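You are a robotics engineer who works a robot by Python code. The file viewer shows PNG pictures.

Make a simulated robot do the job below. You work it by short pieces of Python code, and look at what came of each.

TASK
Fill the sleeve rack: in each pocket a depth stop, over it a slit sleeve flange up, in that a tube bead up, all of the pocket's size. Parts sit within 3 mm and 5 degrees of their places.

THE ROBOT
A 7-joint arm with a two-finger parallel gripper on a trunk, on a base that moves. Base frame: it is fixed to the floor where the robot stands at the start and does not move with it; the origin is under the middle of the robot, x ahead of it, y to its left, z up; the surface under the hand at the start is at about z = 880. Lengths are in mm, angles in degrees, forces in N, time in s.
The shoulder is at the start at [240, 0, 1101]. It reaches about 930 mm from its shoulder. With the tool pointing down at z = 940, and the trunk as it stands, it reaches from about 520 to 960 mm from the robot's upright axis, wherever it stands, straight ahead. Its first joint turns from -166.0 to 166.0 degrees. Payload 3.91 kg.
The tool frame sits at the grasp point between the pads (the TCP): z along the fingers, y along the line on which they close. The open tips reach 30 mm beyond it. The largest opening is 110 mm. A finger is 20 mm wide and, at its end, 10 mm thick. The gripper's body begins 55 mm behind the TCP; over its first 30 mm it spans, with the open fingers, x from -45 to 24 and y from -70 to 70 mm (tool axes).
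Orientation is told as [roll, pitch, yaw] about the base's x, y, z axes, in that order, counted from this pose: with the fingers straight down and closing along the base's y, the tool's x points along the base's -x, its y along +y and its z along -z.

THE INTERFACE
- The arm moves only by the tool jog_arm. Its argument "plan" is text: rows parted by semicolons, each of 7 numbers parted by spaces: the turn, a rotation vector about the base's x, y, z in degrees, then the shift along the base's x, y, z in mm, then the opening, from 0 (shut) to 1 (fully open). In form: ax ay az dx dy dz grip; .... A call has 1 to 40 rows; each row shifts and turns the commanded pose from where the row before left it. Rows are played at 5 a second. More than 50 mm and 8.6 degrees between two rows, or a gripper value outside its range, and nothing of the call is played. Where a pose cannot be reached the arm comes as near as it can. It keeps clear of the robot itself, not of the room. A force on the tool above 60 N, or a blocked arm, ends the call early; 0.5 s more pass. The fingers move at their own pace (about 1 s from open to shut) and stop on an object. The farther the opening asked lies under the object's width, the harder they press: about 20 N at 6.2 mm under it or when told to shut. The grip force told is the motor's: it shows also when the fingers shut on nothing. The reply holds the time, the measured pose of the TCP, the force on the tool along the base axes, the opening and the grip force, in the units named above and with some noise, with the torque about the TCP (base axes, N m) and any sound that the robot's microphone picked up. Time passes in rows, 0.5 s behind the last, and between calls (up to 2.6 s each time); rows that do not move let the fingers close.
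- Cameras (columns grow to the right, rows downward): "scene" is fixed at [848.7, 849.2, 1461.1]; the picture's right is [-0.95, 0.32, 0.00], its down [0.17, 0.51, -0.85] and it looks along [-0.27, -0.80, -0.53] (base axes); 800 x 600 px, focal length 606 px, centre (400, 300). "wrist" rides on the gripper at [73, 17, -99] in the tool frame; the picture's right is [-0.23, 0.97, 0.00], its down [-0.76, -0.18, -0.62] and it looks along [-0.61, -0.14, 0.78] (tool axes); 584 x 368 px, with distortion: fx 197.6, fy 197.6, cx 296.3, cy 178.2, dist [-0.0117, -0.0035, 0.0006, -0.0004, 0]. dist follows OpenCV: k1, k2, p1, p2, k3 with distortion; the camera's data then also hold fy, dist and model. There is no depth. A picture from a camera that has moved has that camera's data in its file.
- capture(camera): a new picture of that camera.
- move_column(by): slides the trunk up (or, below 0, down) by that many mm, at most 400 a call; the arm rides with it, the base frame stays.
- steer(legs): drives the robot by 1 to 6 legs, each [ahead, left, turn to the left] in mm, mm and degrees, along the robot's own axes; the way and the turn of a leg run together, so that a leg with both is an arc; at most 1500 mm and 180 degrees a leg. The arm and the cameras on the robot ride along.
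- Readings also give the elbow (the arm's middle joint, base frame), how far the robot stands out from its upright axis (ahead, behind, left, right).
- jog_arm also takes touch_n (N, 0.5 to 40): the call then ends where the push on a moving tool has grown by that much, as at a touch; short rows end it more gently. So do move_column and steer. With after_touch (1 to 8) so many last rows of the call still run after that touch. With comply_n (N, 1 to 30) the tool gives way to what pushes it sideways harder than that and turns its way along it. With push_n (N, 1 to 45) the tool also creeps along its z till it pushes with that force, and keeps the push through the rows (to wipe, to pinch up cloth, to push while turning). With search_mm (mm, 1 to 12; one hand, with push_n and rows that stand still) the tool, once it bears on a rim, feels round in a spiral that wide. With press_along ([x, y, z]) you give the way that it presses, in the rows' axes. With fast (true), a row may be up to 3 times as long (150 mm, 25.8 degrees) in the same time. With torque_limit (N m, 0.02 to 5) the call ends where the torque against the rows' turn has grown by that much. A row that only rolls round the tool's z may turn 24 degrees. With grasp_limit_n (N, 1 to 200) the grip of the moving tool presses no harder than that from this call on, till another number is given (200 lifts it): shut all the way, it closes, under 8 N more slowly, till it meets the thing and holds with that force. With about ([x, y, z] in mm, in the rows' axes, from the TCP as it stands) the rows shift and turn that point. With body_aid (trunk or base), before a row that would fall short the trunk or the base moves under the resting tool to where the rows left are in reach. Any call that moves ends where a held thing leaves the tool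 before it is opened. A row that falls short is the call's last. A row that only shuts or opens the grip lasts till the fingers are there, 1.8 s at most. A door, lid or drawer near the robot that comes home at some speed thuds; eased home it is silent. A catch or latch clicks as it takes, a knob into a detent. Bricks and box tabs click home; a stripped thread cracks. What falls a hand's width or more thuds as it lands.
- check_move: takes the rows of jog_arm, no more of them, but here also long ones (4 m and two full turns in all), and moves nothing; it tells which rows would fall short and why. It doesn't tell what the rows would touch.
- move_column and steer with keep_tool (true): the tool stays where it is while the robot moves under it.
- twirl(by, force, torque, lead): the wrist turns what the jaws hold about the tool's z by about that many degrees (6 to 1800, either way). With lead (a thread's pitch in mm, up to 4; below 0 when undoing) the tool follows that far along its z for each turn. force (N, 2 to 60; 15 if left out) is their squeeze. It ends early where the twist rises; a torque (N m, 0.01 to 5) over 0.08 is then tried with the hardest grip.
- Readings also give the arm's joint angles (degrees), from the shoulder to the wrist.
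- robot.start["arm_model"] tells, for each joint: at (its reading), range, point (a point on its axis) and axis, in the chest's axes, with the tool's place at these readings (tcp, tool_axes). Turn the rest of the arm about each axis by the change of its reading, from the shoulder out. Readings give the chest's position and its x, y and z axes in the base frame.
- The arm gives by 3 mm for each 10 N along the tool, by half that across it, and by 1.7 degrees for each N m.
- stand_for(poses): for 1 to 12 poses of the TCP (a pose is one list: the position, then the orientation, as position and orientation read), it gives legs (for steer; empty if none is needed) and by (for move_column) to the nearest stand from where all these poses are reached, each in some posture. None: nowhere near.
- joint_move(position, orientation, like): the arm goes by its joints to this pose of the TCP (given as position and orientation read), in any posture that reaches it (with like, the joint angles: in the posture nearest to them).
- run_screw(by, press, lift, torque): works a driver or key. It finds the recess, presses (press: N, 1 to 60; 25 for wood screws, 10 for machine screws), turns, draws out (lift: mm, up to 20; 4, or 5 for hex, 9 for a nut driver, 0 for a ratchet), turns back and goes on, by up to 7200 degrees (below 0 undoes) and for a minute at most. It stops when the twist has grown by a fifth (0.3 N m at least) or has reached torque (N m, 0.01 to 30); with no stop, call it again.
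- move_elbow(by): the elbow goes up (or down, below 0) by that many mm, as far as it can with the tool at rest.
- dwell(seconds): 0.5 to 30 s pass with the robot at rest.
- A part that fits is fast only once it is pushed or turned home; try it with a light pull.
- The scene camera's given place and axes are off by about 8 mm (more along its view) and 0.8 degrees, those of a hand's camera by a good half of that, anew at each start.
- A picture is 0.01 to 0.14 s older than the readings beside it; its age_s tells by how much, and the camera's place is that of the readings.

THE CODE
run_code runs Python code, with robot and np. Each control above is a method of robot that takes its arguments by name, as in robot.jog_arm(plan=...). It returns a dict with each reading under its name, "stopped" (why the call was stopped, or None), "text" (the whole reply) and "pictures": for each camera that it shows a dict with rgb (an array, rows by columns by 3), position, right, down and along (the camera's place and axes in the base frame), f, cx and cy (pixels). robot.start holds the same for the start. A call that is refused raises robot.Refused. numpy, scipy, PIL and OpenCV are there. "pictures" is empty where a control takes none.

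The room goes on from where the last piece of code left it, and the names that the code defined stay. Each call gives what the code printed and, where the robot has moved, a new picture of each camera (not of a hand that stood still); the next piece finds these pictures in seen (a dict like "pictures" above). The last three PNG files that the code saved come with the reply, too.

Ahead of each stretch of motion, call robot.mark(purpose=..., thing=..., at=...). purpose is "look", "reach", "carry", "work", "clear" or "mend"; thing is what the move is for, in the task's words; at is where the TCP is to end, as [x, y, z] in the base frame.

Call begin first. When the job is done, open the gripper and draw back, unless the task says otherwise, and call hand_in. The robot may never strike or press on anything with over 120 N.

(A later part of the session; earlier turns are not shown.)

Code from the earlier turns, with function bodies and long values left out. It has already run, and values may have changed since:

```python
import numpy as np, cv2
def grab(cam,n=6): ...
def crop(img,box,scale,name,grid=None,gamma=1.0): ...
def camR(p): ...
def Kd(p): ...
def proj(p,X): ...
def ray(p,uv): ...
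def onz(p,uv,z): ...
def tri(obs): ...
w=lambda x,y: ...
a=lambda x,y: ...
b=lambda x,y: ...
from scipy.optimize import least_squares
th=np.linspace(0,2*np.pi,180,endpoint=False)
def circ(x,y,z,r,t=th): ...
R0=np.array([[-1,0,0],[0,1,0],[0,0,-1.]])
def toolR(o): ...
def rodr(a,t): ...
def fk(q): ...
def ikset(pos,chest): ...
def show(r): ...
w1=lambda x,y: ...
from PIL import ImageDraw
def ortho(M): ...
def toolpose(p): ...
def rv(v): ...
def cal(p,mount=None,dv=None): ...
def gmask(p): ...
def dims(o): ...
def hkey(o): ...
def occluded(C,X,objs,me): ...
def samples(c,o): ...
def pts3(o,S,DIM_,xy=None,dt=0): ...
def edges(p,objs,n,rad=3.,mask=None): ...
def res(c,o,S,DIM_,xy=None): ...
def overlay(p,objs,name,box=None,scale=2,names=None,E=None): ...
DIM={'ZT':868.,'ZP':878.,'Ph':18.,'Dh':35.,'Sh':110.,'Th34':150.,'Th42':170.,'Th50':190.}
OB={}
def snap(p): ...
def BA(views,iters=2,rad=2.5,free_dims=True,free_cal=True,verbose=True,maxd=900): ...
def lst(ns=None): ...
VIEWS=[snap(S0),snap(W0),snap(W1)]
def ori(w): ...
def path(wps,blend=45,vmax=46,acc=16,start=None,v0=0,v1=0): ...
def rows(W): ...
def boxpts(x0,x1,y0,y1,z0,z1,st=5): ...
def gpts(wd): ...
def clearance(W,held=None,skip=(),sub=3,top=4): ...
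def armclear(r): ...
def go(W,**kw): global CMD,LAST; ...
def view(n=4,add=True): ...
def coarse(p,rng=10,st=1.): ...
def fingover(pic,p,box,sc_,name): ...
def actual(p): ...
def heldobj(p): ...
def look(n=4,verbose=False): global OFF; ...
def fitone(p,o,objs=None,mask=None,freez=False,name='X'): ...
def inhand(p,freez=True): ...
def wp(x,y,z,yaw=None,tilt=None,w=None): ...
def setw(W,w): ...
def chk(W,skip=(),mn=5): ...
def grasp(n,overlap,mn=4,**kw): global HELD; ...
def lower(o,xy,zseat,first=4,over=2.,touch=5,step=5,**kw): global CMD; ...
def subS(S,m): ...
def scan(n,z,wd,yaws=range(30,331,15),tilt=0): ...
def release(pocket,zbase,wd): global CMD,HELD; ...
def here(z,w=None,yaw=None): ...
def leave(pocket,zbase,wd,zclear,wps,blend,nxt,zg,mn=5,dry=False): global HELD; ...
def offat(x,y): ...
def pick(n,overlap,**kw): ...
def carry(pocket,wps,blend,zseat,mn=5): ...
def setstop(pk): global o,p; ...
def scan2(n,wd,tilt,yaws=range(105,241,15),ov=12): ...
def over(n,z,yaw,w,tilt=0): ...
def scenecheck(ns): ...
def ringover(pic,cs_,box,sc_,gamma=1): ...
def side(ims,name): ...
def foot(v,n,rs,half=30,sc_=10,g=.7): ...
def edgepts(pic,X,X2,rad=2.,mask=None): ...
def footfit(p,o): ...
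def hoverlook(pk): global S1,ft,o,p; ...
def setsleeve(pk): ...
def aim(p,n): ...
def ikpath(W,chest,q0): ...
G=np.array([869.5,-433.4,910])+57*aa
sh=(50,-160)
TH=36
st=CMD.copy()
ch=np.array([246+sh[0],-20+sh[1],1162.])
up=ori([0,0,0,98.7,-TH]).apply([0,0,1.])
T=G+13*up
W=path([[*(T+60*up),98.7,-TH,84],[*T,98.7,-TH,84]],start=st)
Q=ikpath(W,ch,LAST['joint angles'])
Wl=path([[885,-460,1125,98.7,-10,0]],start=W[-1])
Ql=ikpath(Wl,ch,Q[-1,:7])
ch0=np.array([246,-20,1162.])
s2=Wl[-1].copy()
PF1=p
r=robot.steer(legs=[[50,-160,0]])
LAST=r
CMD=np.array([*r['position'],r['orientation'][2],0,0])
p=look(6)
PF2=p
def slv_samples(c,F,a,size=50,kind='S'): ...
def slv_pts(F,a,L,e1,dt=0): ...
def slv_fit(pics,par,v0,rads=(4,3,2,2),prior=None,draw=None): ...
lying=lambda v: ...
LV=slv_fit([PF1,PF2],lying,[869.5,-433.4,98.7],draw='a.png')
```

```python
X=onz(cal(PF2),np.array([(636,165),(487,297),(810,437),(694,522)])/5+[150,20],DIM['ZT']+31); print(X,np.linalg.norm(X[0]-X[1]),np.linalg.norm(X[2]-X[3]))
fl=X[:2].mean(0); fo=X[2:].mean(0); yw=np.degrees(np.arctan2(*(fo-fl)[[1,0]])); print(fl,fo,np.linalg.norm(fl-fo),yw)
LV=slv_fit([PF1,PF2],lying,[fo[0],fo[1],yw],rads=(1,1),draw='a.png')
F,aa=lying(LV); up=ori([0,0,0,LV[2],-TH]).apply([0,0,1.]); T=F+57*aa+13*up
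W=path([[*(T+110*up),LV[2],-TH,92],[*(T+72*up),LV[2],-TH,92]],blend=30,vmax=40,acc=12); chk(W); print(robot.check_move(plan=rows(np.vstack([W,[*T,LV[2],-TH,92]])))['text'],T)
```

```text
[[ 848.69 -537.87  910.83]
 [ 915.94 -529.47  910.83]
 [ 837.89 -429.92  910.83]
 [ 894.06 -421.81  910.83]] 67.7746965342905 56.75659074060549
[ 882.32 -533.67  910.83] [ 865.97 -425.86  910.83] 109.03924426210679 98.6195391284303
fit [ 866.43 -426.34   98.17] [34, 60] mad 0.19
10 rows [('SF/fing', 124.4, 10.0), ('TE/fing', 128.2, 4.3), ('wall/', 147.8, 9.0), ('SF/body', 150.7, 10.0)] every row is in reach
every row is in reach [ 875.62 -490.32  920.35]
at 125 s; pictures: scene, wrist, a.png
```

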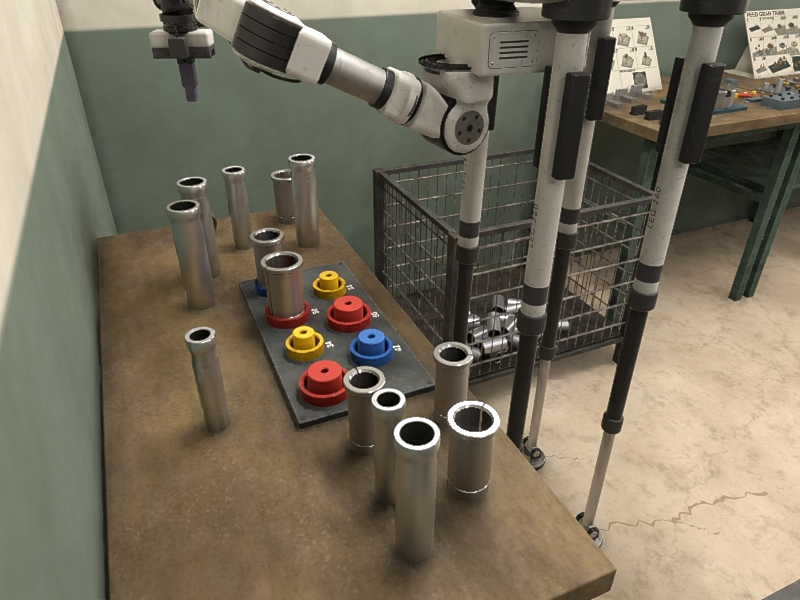

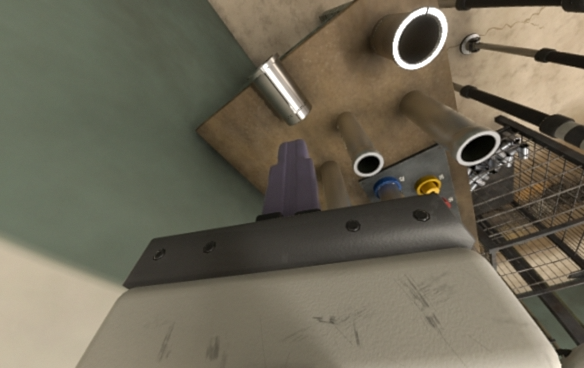

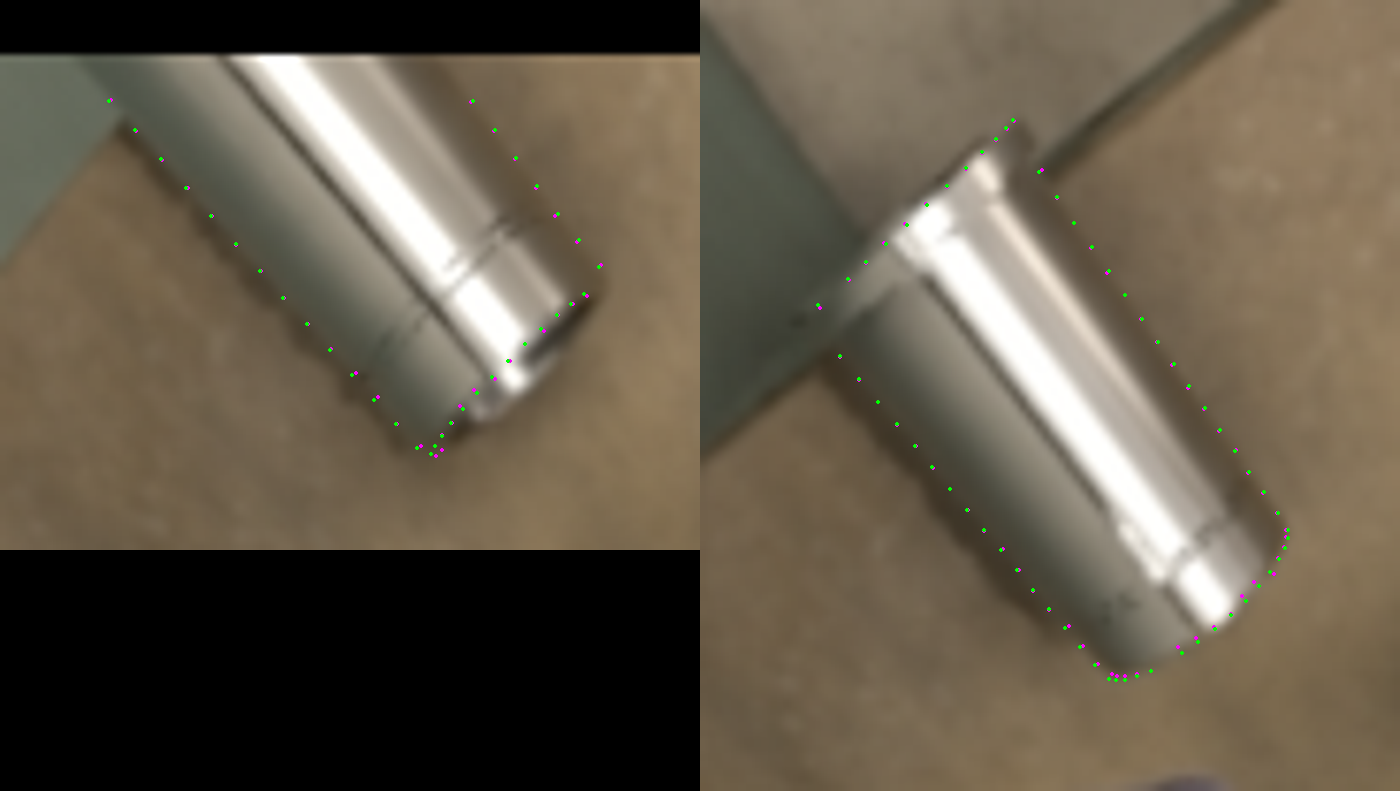

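```python
r=go(W); p=look(6); PF3=p
print(slv_fit([PF3],lying,LV,rads=(1.5,1.2,1),draw='a.png'),LV)
```

```text
t 127.3 cmd [ 881.63 -532.21  978.59   98.17  -36.  ] err [-2.03 -1.39 -0.19] [0.1, -36.1, 98.0] F [0.3, 0.2, -0.3] T [0.04, 0.01, 0.01] w 90.1 0.2 | elbow [714.8, -349.0, 1205.9] chest z 1161.0 arm (125, 'TD')  {"joints allow a turn about the tool's z of": [150.0, -190.0]}
campose [-1.12 -0.04 -0.83] [  0.17 -36.08  97.95]
off [-1.62 -0.81 -0.49] rpy [  0.13 -36.07  97.98] dv [-0.04 -0.1   0.02 -0.02 -0.01 -0.  ] n 72 mad 0.25 mount [ 3.96  2.43 -4.66 -0.36 -0.   -0.42]
fit [ 865.45 -427.4    98.29] [71] mad 0.20
[ 865.45 -427.4    98.29] [ 866.43 -426.34   98.17]
at 127 s; pictures: scene, wrist, a.png
```

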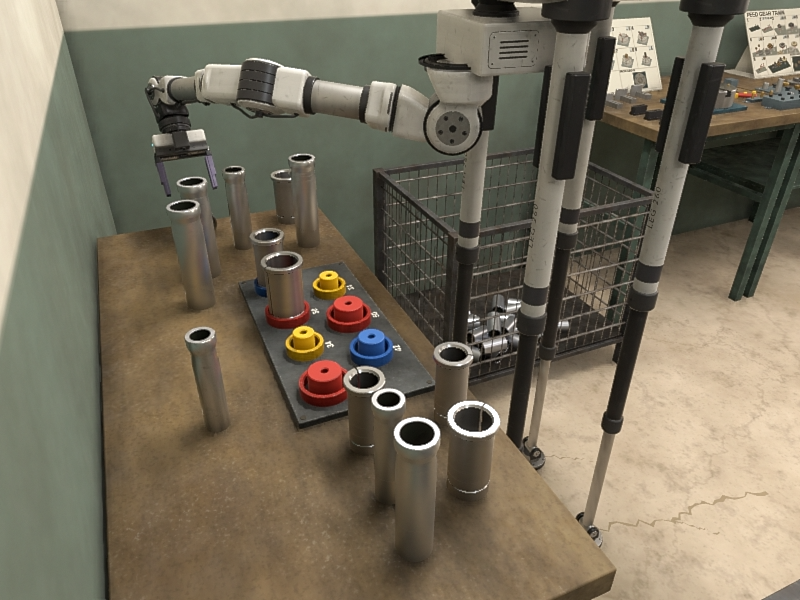

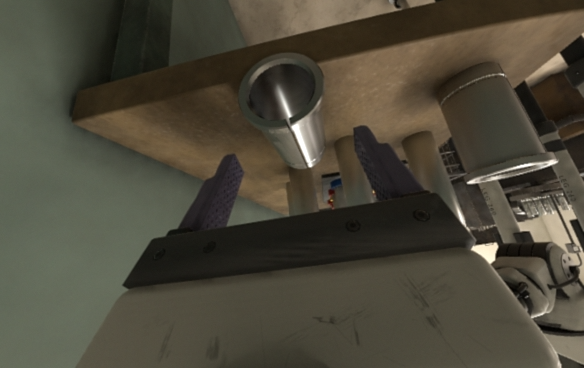

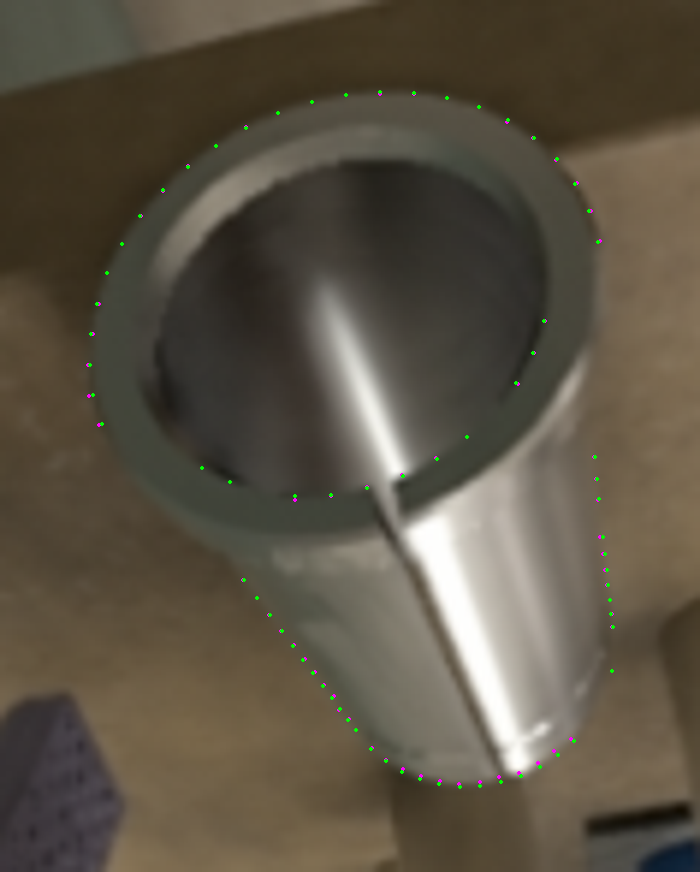

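```python
LV=np.array([865.5,-427.3,98.3]); F,aa=lying(LV); yw=CMD[3]+.25; up=ori([0,0,0,LV[2],-TH]).apply([0,0,1.]); T=F+57*aa+13*up
W=path([wp(*T,yaw=yw,w=78)],vmax=22,acc=8); chk(W)
r=go(setw(W,0)); assert not r['stopped'] and 57<r['grip_width']<62
def freeax(F0,a0):
    b1=np.cross(a0,[.3,.5,.8]); b1/=np.linalg.norm(b1); b2=np.cross(a0,b1)
    def par(v):
        a=a0+np.radians(v[3])*b1+np.radians(v[4])*b2; a/=np.linalg.norm(a); return F0+57*a0+v[:3]-57*a,a
    return par
def heldfit(p,Ft,at_,pics=(),draw='a.png',rads=(2.5,2,1.5,1.2)):
    t,Rt=actual(p); par=freeax(t+Rt@Ft,Rt@at_); v=slv_fit([p,*pics],par,np.zeros(5),rads=rads,prior=lambda v:v*.3,draw=draw); F_,a_=par(v)
    print('foot',F_,'axis',a_.round(4).tolist(),'| in tool',Rt.T@(F_-t),(Rt.T@a_).round(4).tolist()); return F_,a_,Rt.T@(F_-t),Rt.T@a_
Rt=ori(CMD).as_matrix()@R0; FT=Rt.T@(F-T); AT=Rt.T@aa; print(FT,AT.round(4).tolist())
G0=grab('wrist',4)
W=path([[CMD[0],CMD[1],CMD[2]+16,*CMD[3:]],[CMD[0]+5,CMD[1]+45,CMD[2]+35,*CMD[3:]]],blend=8,vmax=16,acc=5); chk(W)
r=go(W); p=look(); _=heldfit(p,FT,AT)
side([ringover(dict(p,rgb=G0['rgb']),[],(210,25,370,215),4.4),ringover(p,[],(210,25,370,215),4.4)],'b.png')
```

```text
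6 rows [('TE/fing', 97.1, 6.0), ('SF/fing', 115.9, 6.0), ('SF/body', 121.6, 6.0), ('TE/body', 124.2, 6.0)] every row is in reach
t 129.9 cmd [ 876.45 -490.45  920.9    98.42  -36.  ] err [-1.45 -0.15 -0.6 ] [0.1, -36.2, 98.2] F [0.4, -0.4, -0.6] T [0.06, 0.0, -0.02] w 59.8 20.3 | elbow [731.7, -305.5, 1194.4] chest z 1161.0 arm (111, 'TE')  {"joints allow a turn about the tool's z of": [160.0, -190.0]}
[-46.11  -0.14  46.5 ] [0.809, 0.0021, -0.5878]
7 rows [('TE/fing', 78.5, 7.0), ('TE/body', 89.2, 7.0), ('SF/body', 120.3, 3.7), ('TF/fing', 136.6, 7.0)] every row is in reach
t 131.8 cmd [ 881.45 -445.45  955.9    98.42  -36.  ] err [-0.85 -1.45 -1.  ] [0.2, -36.0, 98.2] F [0.0, 0.5, -7.2] T [-0.03, -0.02, -0.03] w 59.8 20.2 | elbow [741.0, -255.5, 1225.4] chest z 1160.8 arm (131, 'TE')  {"joints allow a turn about the tool's z of": [160.0, -190.0]}
campose [-0.98 -1.46 -0.02] [  0.22 -36.    98.17]
off [-0.91 -1.17 -0.99] rpy [  0.16 -35.97  98.2 ] dv [ 0.01  0.28 -0.48 -0.02 -0.04 -0.01] n 73 mad 0.63 mount [ 3.98  2.43 -4.61 -0.37 -0.   -0.41]
fit [-0.45  0.91 -0.19  0.03  0.05] [39] mad 0.08
foot [ 870.92 -381.73  944.2 ] axis [0.1414, -0.99, -0.0002] | in tool [-46.8    0.13  47.2 ] [0.8094, 0.0029, -0.5872]
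at 132 s; pictures: scene, wrist, a.png, b.png
```

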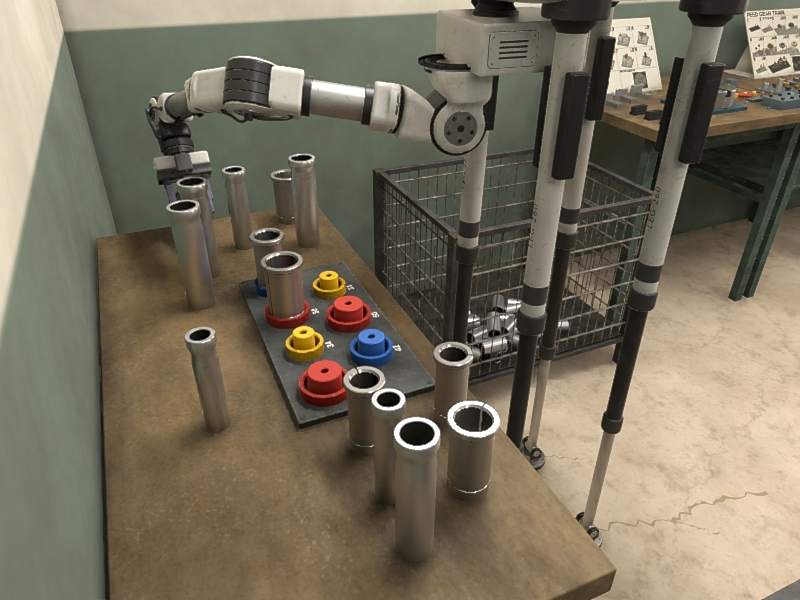

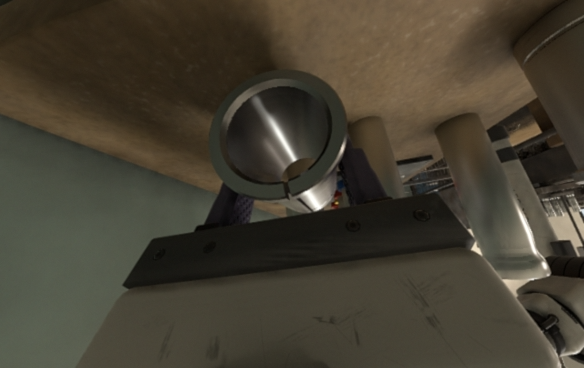

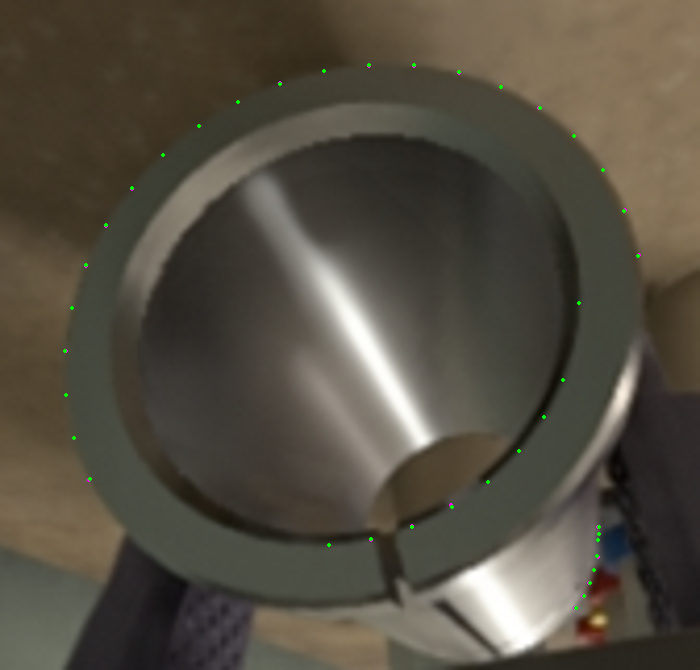

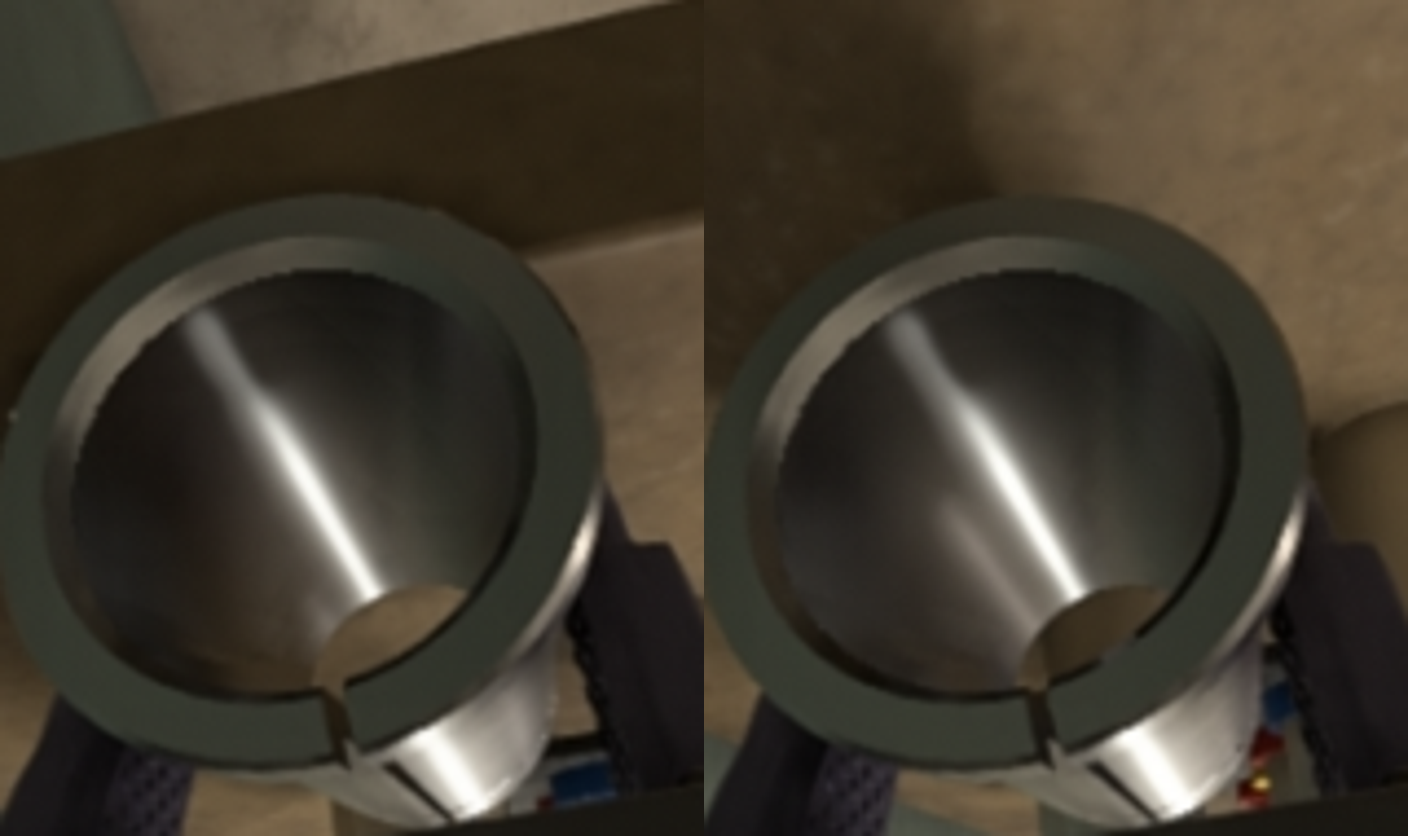

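```python
VIEWS.pop(); FT,AT=_[2],_[3]
b1=np.cross(AT,[0,1,0]); b1/=np.linalg.norm(b1); b2=np.cross(AT,b1); tt=th[::6,None]
HP=np.vstack([FT+s*AT+r_*(np.cos(tt)*b1+np.sin(tt)*b2) for s,r_ in[(s,30.5) for s in range(0,101,10)]+[(105,34),(110,34)]])
_g=gpts
def gpts(wd):
    d=_g(wd if HP is None else 60)
    if HP is not None: d['held']=HP
    return d
tl=54; yw=98.4; Rt=ori([0,0,0,yw,tl]).as_matrix()@R0; print((Rt@AT).round(4).tolist())
Tp=np.r_[OB['R2']['xy'],DIM['ZP']]-Rt@FT+[.5,.7,1.]; print(Tp)
W=path([[872,-440,1140,yw,-18,0],[760,-300,1160,yw,8,0],[660,-110,1120,yw,40,0],[*(Tp+[0,0,110]),yw,tl,0],[*(Tp+[0,0,75]),yw,tl,0]],blend=[45,60,50,25],vmax=28,acc=5)
chk(W,mn=12); Q=ikpath(W,np.array(LAST['chest position']),LAST['joint angles']); print(Q[::5].round(0),Q[-1].round(0),[armclear({'joint angles':q[:7],'chest position':LAST['chest position']}) for q in Q[::3]])
```

```text
[-0.0028, -0.0011, 1.0]
[651.52  22.43 958.15]
32 rows [('TE/held', 31.5, 6.7), ('SE/held', 34.9, 27.0), ('SE/fing', 35.6, 32.0), ('r1/held', 42.1, 32.0)] every row is in reach
[[   7.  103.  117.   68.   75.  106.   13.    0.  743. -255. 1226.]
 [   2.  109.  111.   74.   71.  106.   12.    0.  739. -224. 1267.]
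 [ -15.  120.   95.   87.   62.  101.   12.    0.  708. -133. 1339.]
 [ -51.  115.   72.  118.   59.   87.    9.    0.  626.   50. 1321.]
 [ -82.   92.   61.  135.   56.   84.   23.    0.  479.  172. 1189.]
 [-104.   69.   63.  131.   52.   95.   46.    0.  344.  160. 1047.]
 [-111.   60.   69.  118.   54.  105.   62.    0.  316.  129.  990.]] [-111.   59.   70.  118.   55.  105.   63.    0.  314.  125.  984.] [(131, 'TE'), (150, 'TE'), (202, 'TD'), (235, 'TD'), (272, 'TD'), (288, 'TD'), (286, 'SC'), (215, 'SC'), (214, 'SC'), (183, 'SC'), (148, 'SC')]
at 132 s; pictures: scene, wrist
```

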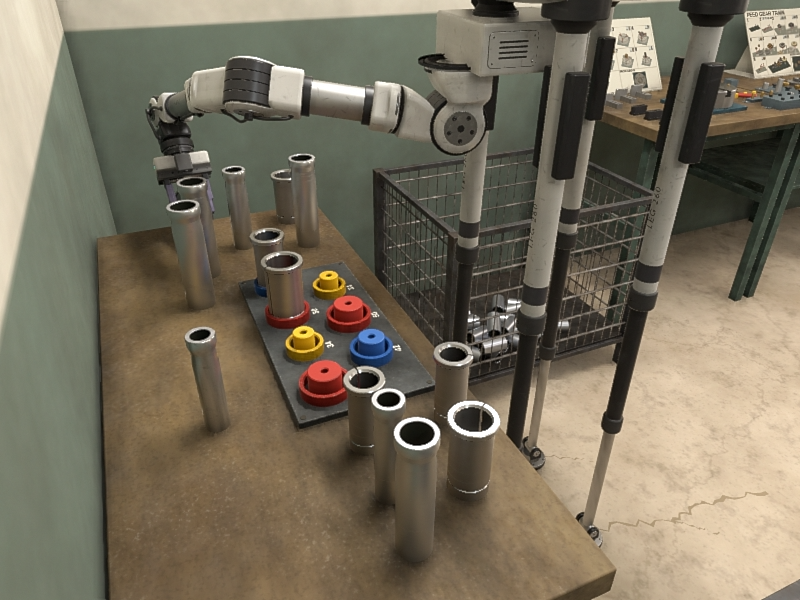

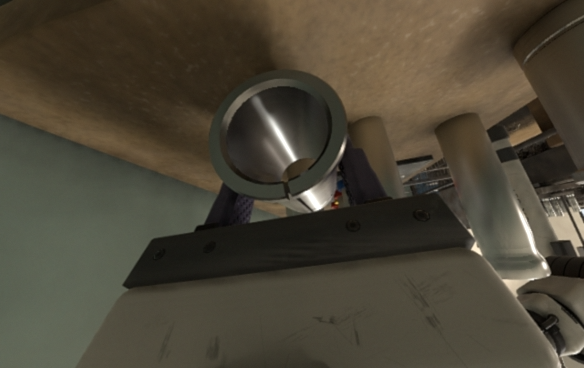

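```python
W=path([[872,-440,1135,yw,-18,0],[760,-300,1152,yw,8,0],[660,-110,1115,yw,40,0],[*(Tp+[0,0,100]),yw,tl,0],[*(Tp+[0,0,52]),yw,tl,0]],blend=[45,60,50,25],vmax=28,acc=5)
chk(W,mn=12)
robot.mark(purpose='mend',thing='slit sleeve 50',at=[float(v) for v in Tp])
r=go(W); assert not r['stopped']; print(r['joint angles'])
_gm=gmask
def gmask(p):
    m=_gm(p)
    if HP is not None and 'dist' in p:
        t,Rt=p['tp']; k=np.zeros(m.shape,np.uint8); cv2.fillConvexPoly(k,cv2.convexHull(np.round(proj(cal(p),t+HP@Rt.T)).astype(np.int32)),1); p['mask1']=m; m=m|(cv2.dilate(k,np.ones((7,7),np.uint8))>0)
    return m
p=look(); S1=grab('scene',4); overlay(p,p['objs'],'b.png',None,2); _=heldfit(dict(p,mask0=p['mask1']),FT,AT); print(OB['R2']['xy'])
ringover(S1,[(_[0][:2],_[0][2],30,(0,255,0))],(300,200,420,345),6).save('c.png')
```

```text
33 rows [('r1/held', 19.5, 33.0), ('TE/held', 26.7, 12.0), ('SE/fing', 28.5, 33.0), ('SE/held', 32.2, 27.0)] every row is in reach
t 138.9 cmd [ 651.52   22.43 1010.15   98.4    54.  ] err [-0.42  0.07  1.25] [0.5, 53.8, 98.8] F [-0.7, -0.3, -6.0] T [0.09, 0.03, -0.02] w 59.8 19.7 | elbow [293.8, 128.3, 1002.8] chest z 1161.1 arm (134, 'SC')  {"joints allow a turn about the tool's z of": [110.0, -200.0]}
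[-114.3, 62.1, 76.9, 117.8, 55.4, 100.4, 68.3]
campose [ 0.8  -1.95  0.11] [ 0.27 53.83 98.53]
off [ 0.58 -1.    1.03] rpy [ 0.36 53.82 98.65] dv [ 0.39 -0.06  0.35  0.   -0.01  0.  ] n 102 mad 0.62 mount [ 4.03  2.43 -4.46 -0.36 -0.   -0.42]
fit [ 0.08 -0.82 -0.41  0.05 -0.58] [36] mad 0.08
foot [653.08   9.68 945.13] axis [0.0057, 0.0055, 1.0] | in tool [-46.37   0.49  48.49] [0.8044, -0.0027, -0.594]
[652.43  11.14]
at 139 s; pictures: scene, wrist, b.png, a.png, c.png
```

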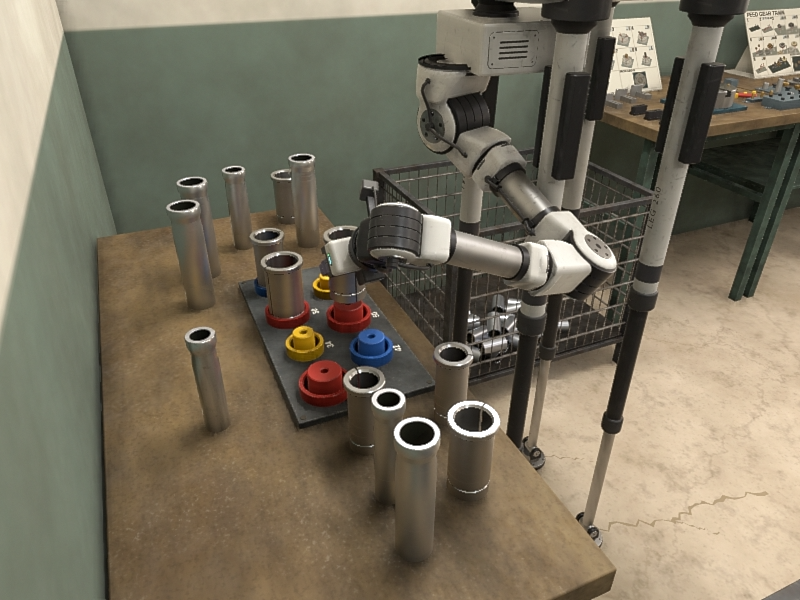

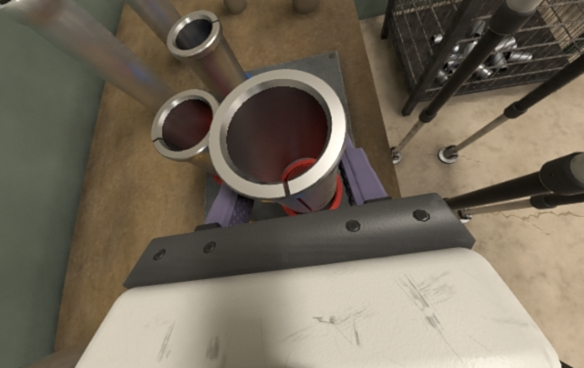

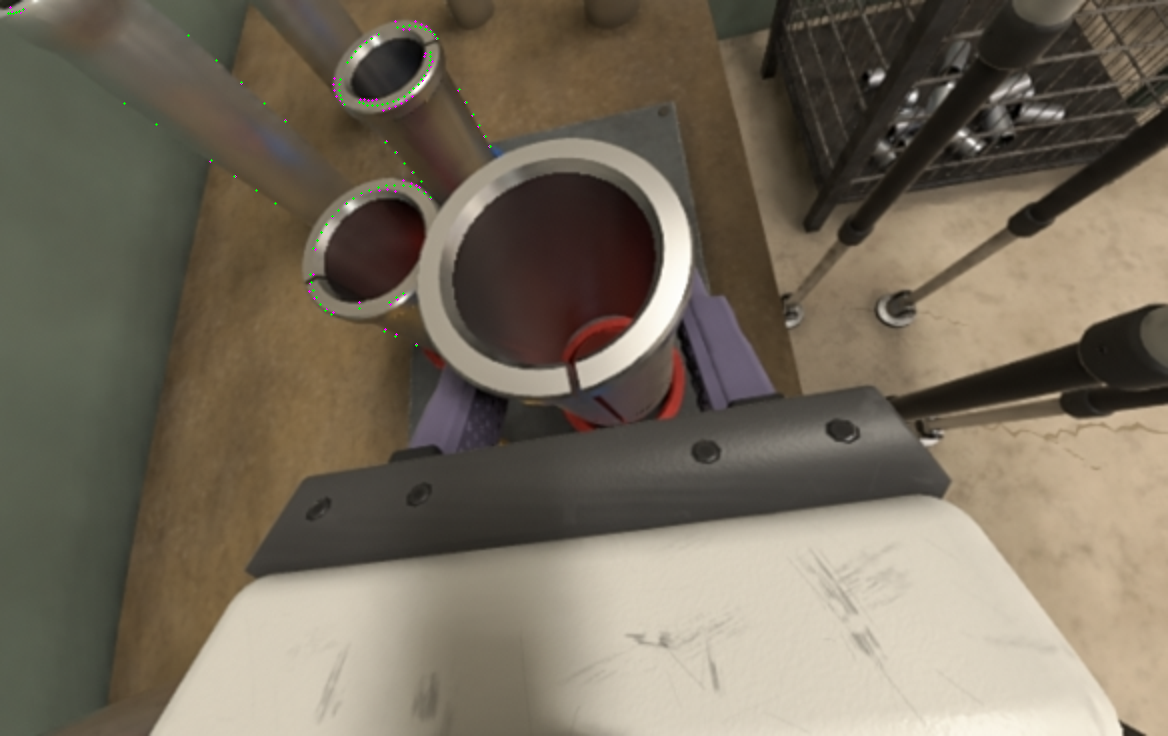

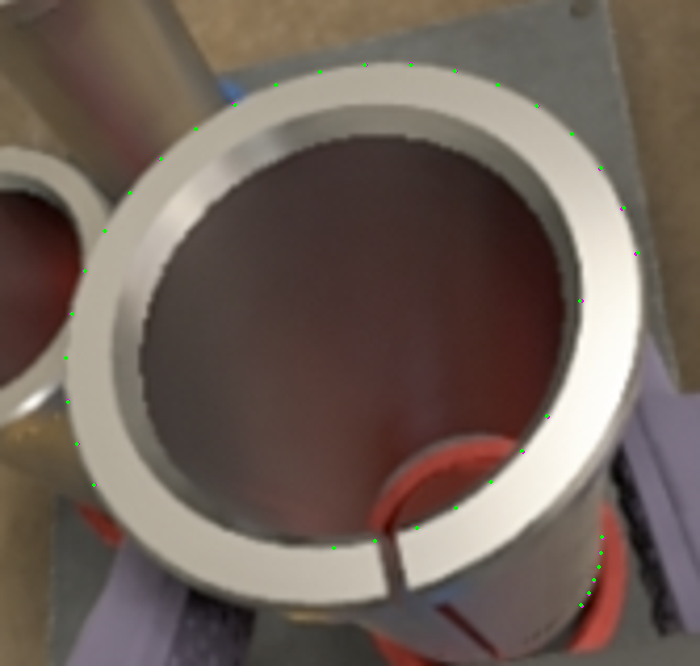

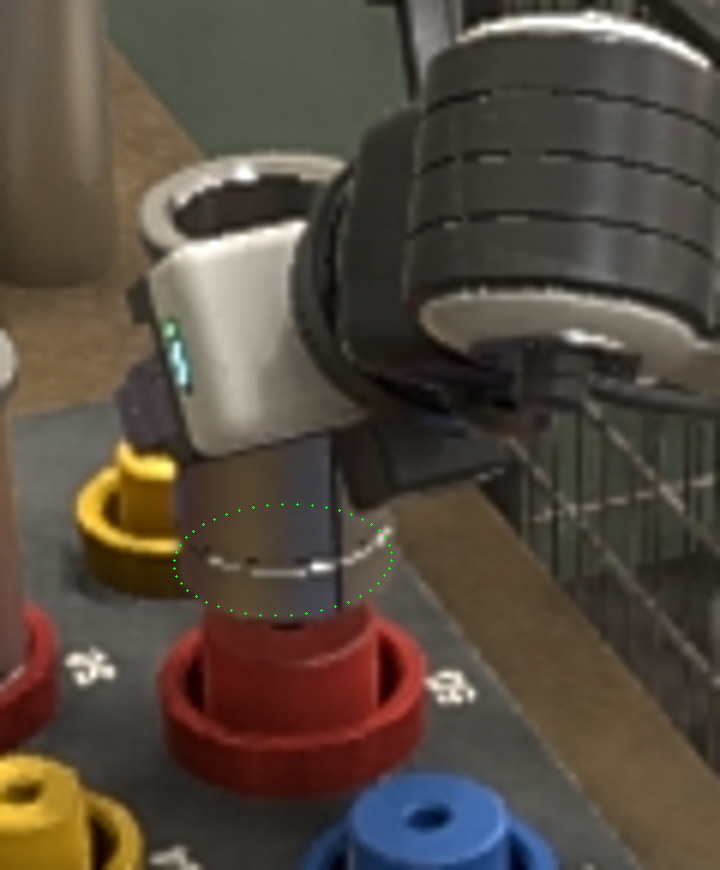

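```python
F_,a_=_[0],_[1]; xy=OB['R2']['xy']; zr=DIM['ZP']+DIM['Ph']; c=cal(p)
def arcfit(pic,xy0,z,r_,sel,rad=1.5):
    X=circ(*xy0,z,r_); u=proj(cal(pic),X); m=sel(u); uv,nn,ok=edgepts(pic,X[m],circ(*xy0,z,r_,th+1e-3)[m],rad)
    return (z,r_,th[m][ok],uv[ok],nn[ok])
def solve(pic,arcs,xy0):
    q=least_squares(lambda v:np.concatenate([((proj(cal(pic),circ(*v,z,r_,t))-uv)*nn).sum(1) for z,r_,t,uv,nn in arcs]),xy0,loss='cauchy',f_scale=.4); return q.x,len(q.fun),np.median(np.abs(q.fun)).round(2)
inb=lambda u:(u[:,1]<178)&(u[:,0]<312)
print('foot',solve(p,[arcfit(p,F_[:2],F_[2]+2,25.7,inb),arcfit(p,F_[:2],F_[2]+.5,30,lambda u:((u[:,0]>312)&(u[:,1]>176)&(u[:,1]<209))|((u[:,0]<303)&(u[:,1]>204)))],F_[:2]))
print('ring',solve(p,[arcfit(p,xy,zr,37.3,lambda u:((u[:,0]>330)&(u[:,1]>178)&(u[:,1]<196))|((u[:,0]<295)&(u[:,1]>206)&(u[:,1]<213))),arcfit(p,xy,zr-1.5,30.6,lambda u:(u[:,1]<177)&(u[:,0]<308))],xy))
print('scene foot',solve(S1,[arcfit(S1,F_[:2],F_[2]+.5,30,lambda u:(u[:,1]>299.5))],F_[:2]))
ringover(p,[(F_[:2],F_[2]+2,25.7,(0,255,0)),(F_[:2],F_[2],30,(0,255,0)),(xy,zr,37.3,(0,255,255)),(xy,zr-1.5,30.6,(0,255,255))],(270,145,355,222),13,.8).save('a.png')
```

```text
foot (array([653.16,  10.57]), 103, np.float64(0.28))
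ring (array([653.67,  10.85]), 30, np.float64(0.33))
scene foot (array([652.79,  13.46]), 44, np.float64(0.14))
at 139 s; pictures: a.png
```

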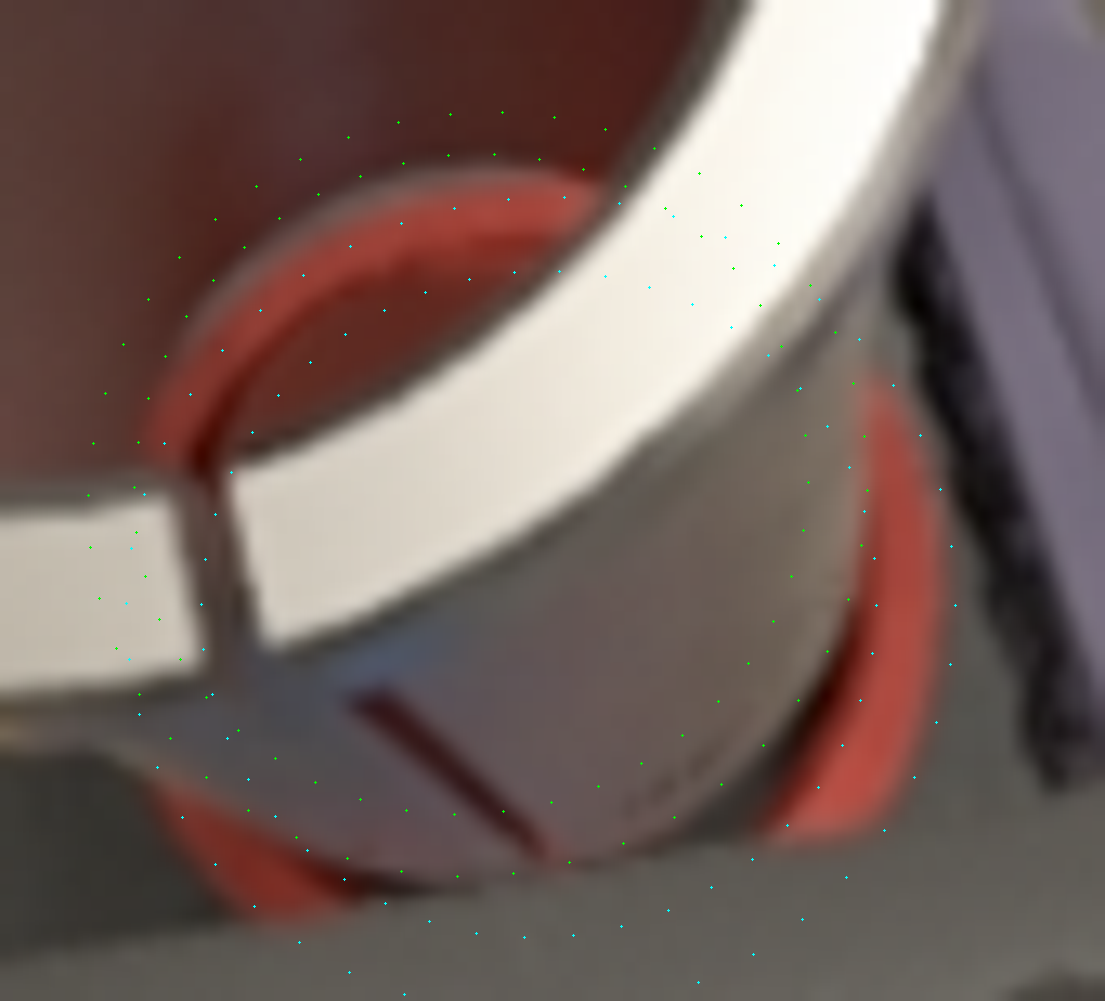

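```python
VIEWS.pop()
o=dict(xy=np.array([653.2,10.5]),base=F_[2]-.5); print(clearance([CMD[0],CMD[1],CMD[2]-56,*CMD[3:]],skip=('r1','R2')))
r=lower(o,[653.45,9.8],DIM['ZP'],step=4.5,touch=16,over=5)
G1=grab('wrist',4); S1=grab('scene',3)
side([ringover(p,[],(200,55,370,215),4.2),ringover(dict(p,rgb=G1['rgb']),[],(200,55,370,215),4.2)],'b.png')
ringover(S1,[(xy,DIM['ZP']+DIM['Sh'],33,(0,255,0))],(280,200,480,400),5).save('c.png')
```

```text
[('b2/body', 23.8, 0.0), ('SE/fing', 27.9, 0.0), ('R1/fing', 38.0, 0.0), ('R1/held', 38.0, 0.0)]
shift [ 0.25 -0.7 ]
t 142.4 cmd [651.77  21.73 951.88  98.4   54.  ] err [-0.67  0.27  6.92] [0.0, 54.0, 98.5] F [0.4, 0.4, -3.6] T [-0.01, 0.04, 0.03] w 59.8 20.2 | elbow [281.2, 118.1, 990.8] chest z 1161.8 arm (103, 'SC') STOP stopped in row 14: the force on the tool changed by as much as was asked; the commanded pose now lies on the row's line, as far along as the tool got {"joints allow a turn about the tool's z of": [100.0, -220.0], 'stopped in row 14': "the force on the tool changed by as much as was asked; the commanded pose now lies on the row's line, as far along as the tool got"}
above seat 0.9
at 142 s; pictures: scene, wrist, b.png, c.png
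```

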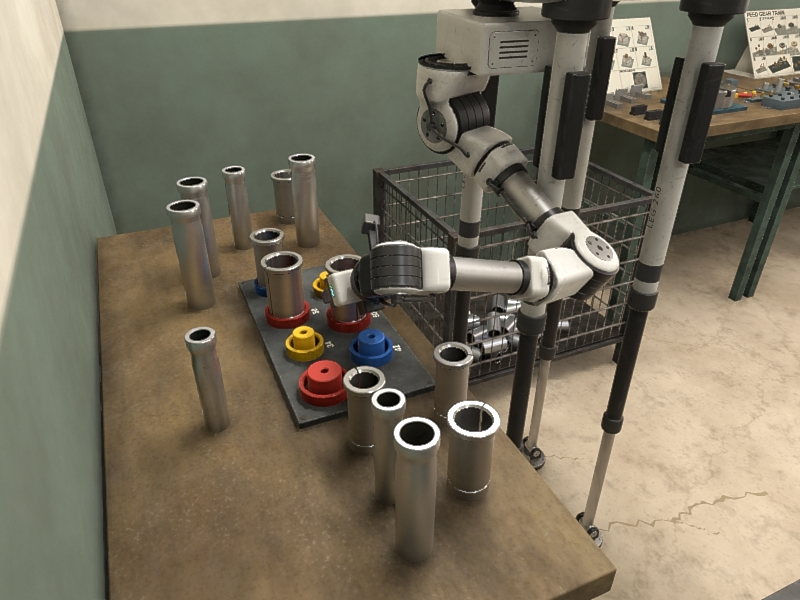

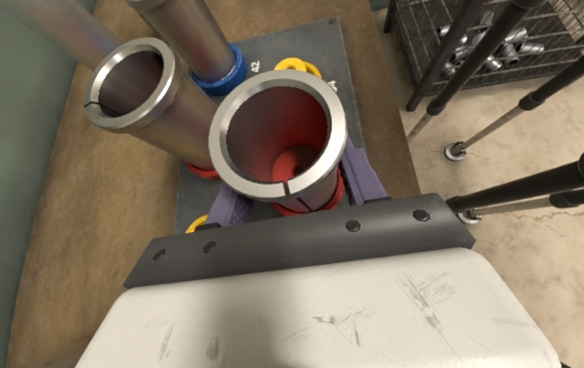

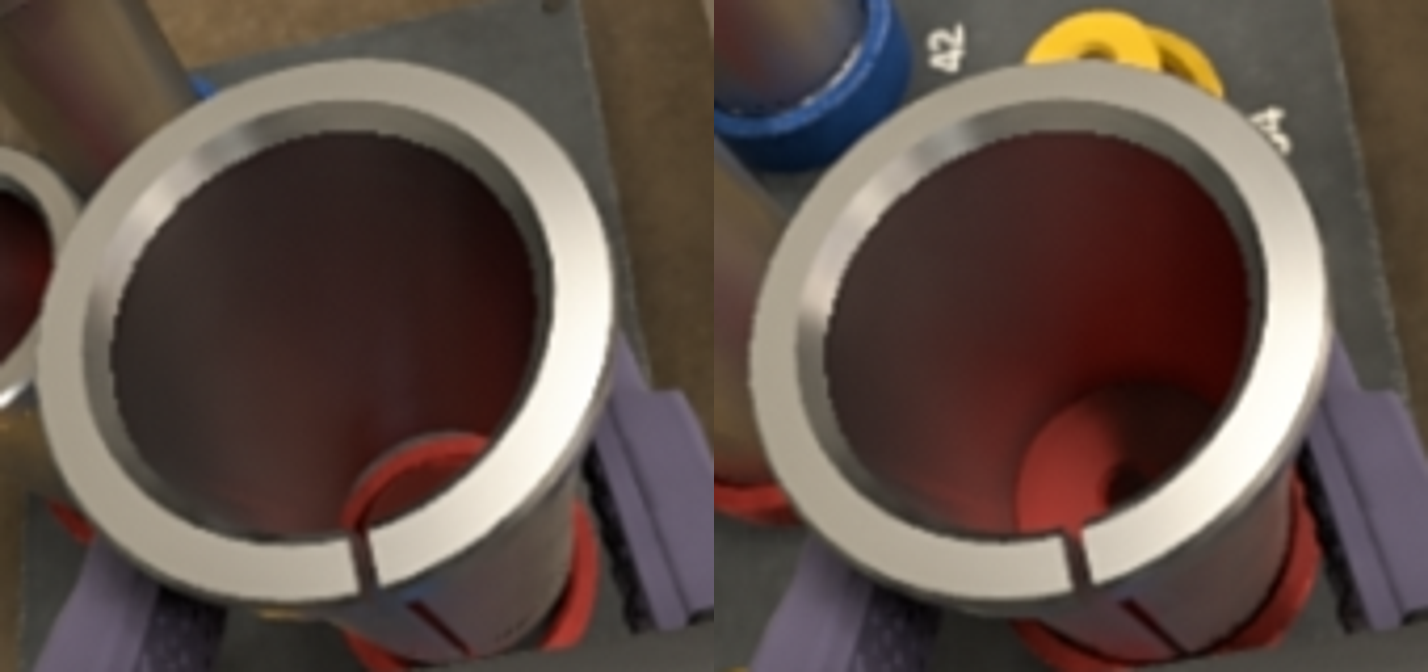

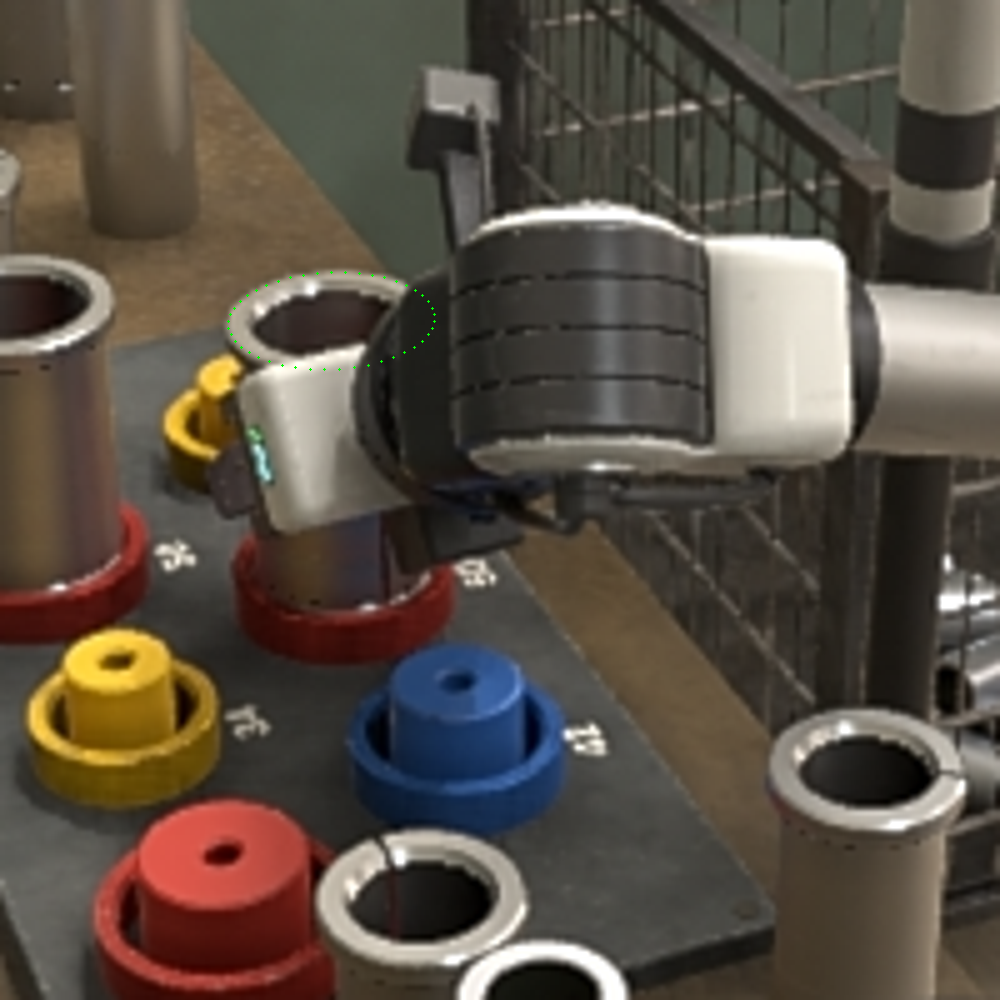

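```python
P_=lambda n,z,y=90:[*map(float,OB[n]['xy']),z,0,0,y]
print(robot.stand_for(poses=[P_('Y1',1010),P_('Y1',1175),P_('R2',1212),P_('B2',1195),P_('TB',1055),P_('TB',1195),P_('TD',1212),P_('R3',1212),P_('SD',1000),P_('TC',1175)])['text'])
HP0=HP; HP=None; up=ori(CMD).apply([0,0,1.]); obG=OB['SG']
OB['SG']=dict(kind='S',size=50,xy=OB['R2']['xy'].copy(),base='ZP',placed='R2')
s0=CMD.copy(); s0[5]=84
Wc=np.vstack([CMD,s0,path([[*(CMD[:3]+75*up),CMD[3],CMD[4],84]],start=s0,acc=12)[1:]]); print(clearance(Wc[1:]))
for nm,wps in[('SF',[[655,20,1110,95,25,86],[700,-250,1125,90,0,86],over('SF',1120,85,86),over('SF',1036,85,86)]),('SC',[[620,160,1075,98,25,76],over('SC',1065,100,70),over('SC',1036,100,70)])]:
    W=path(wps,blend=40,start=Wc[-1]); print(nm,len(W),clearance(W),robot.check_move(plan=rows(np.vstack([Wc,W[1:]])))['text'])
    Q=ikpath(np.vstack([Wc,W[1:]]),np.array(LAST['chest position']),LAST['joint angles']); print(Q[::4].round(0),Q[-1].round(0),[armclear({'joint angles':q[:7],'chest position':LAST['chest position']}) for q in Q[::3]])
```

```text
legs: [[0.0, 225.0, 0.0]]
by: 0.0
[('SG/fing', 8.0, 0.0), ('SG/body', 12.0, 0.0), ('SE/fing', 18.3, 0.0), ('r1/fing', 18.6, 0.0)]
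SF 20 [('SF/fing', 19.6, 19.0), ('SG/fing', 20.3, 1.7), ('TD/fing', 24.0, 13.7), ('TE/fing', 51.7, 13.3)] every row is in reach
[[-117.   61.   85.  116.   60.   97.   75.    0.  283.  120.  991.]
 [-116.   65.   80.  111.   55.  101.   77.    0.  285.  133. 1015.]
 [-114.   70.   76.  112.   54.  102.   74.    0.  289.  148. 1048.]
 [-103.   91.   65.  129.   56.   96.   53.    0.  347.  180. 1182.]
 [ -75.  112.   66.  135.   56.   85.   24.    0.  515.  129. 1311.]
 [ -39.  124.   76.  127.   55.   80.    5.    0.  645.  -18. 1370.]
 [ -18.  121.   92.  122.   64.   73.   -5.    0.  703. -117. 1343.]] [ -17.  120.   93.  123.   66.   72.   -6.    0.  705. -119. 1340.] [(104, 'SC'), (104, 'SC'), (117, 'SC'), (192, 'SC'), (279, 'SG'), (288, 'SG'), (262, 'TD'), (264, 'TD'), (205, 'TD')]
SC 11 [('SC/fing', 19.5, 10.0), ('SG/fing', 25.0, 0.0), ('y2/fing', 57.1, 0.0), ('SB/fing', 57.3, 10.0)] every row is in reach
[[-117.   61.   85.  116.   60.   97.   75.    0.  283.  120.  991.]
 [-116.   65.   80.  111.   55.  101.   77.    0.  285.  133. 1015.]
 [-115.   70.   76.  108.   55.  104.   78.    0.  285.  147. 1049.]
 [-116.   85.   71.  106.   70.  109.   85.    0.  271.  161. 1145.]
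 [-120.   87.   76.  106.   89.  104.   94.    0.  246.  151. 1153.]] [-120.   87.   76.  106.   89.  104.   94.    0.  246.  151. 1153.] [(104, 'SC'), (104, 'SC'), (117, 'SC'), (175, 'SC'), (248, 'SC'), (246, 'SC')]
at 142 s; pictures: scene, wrist
```

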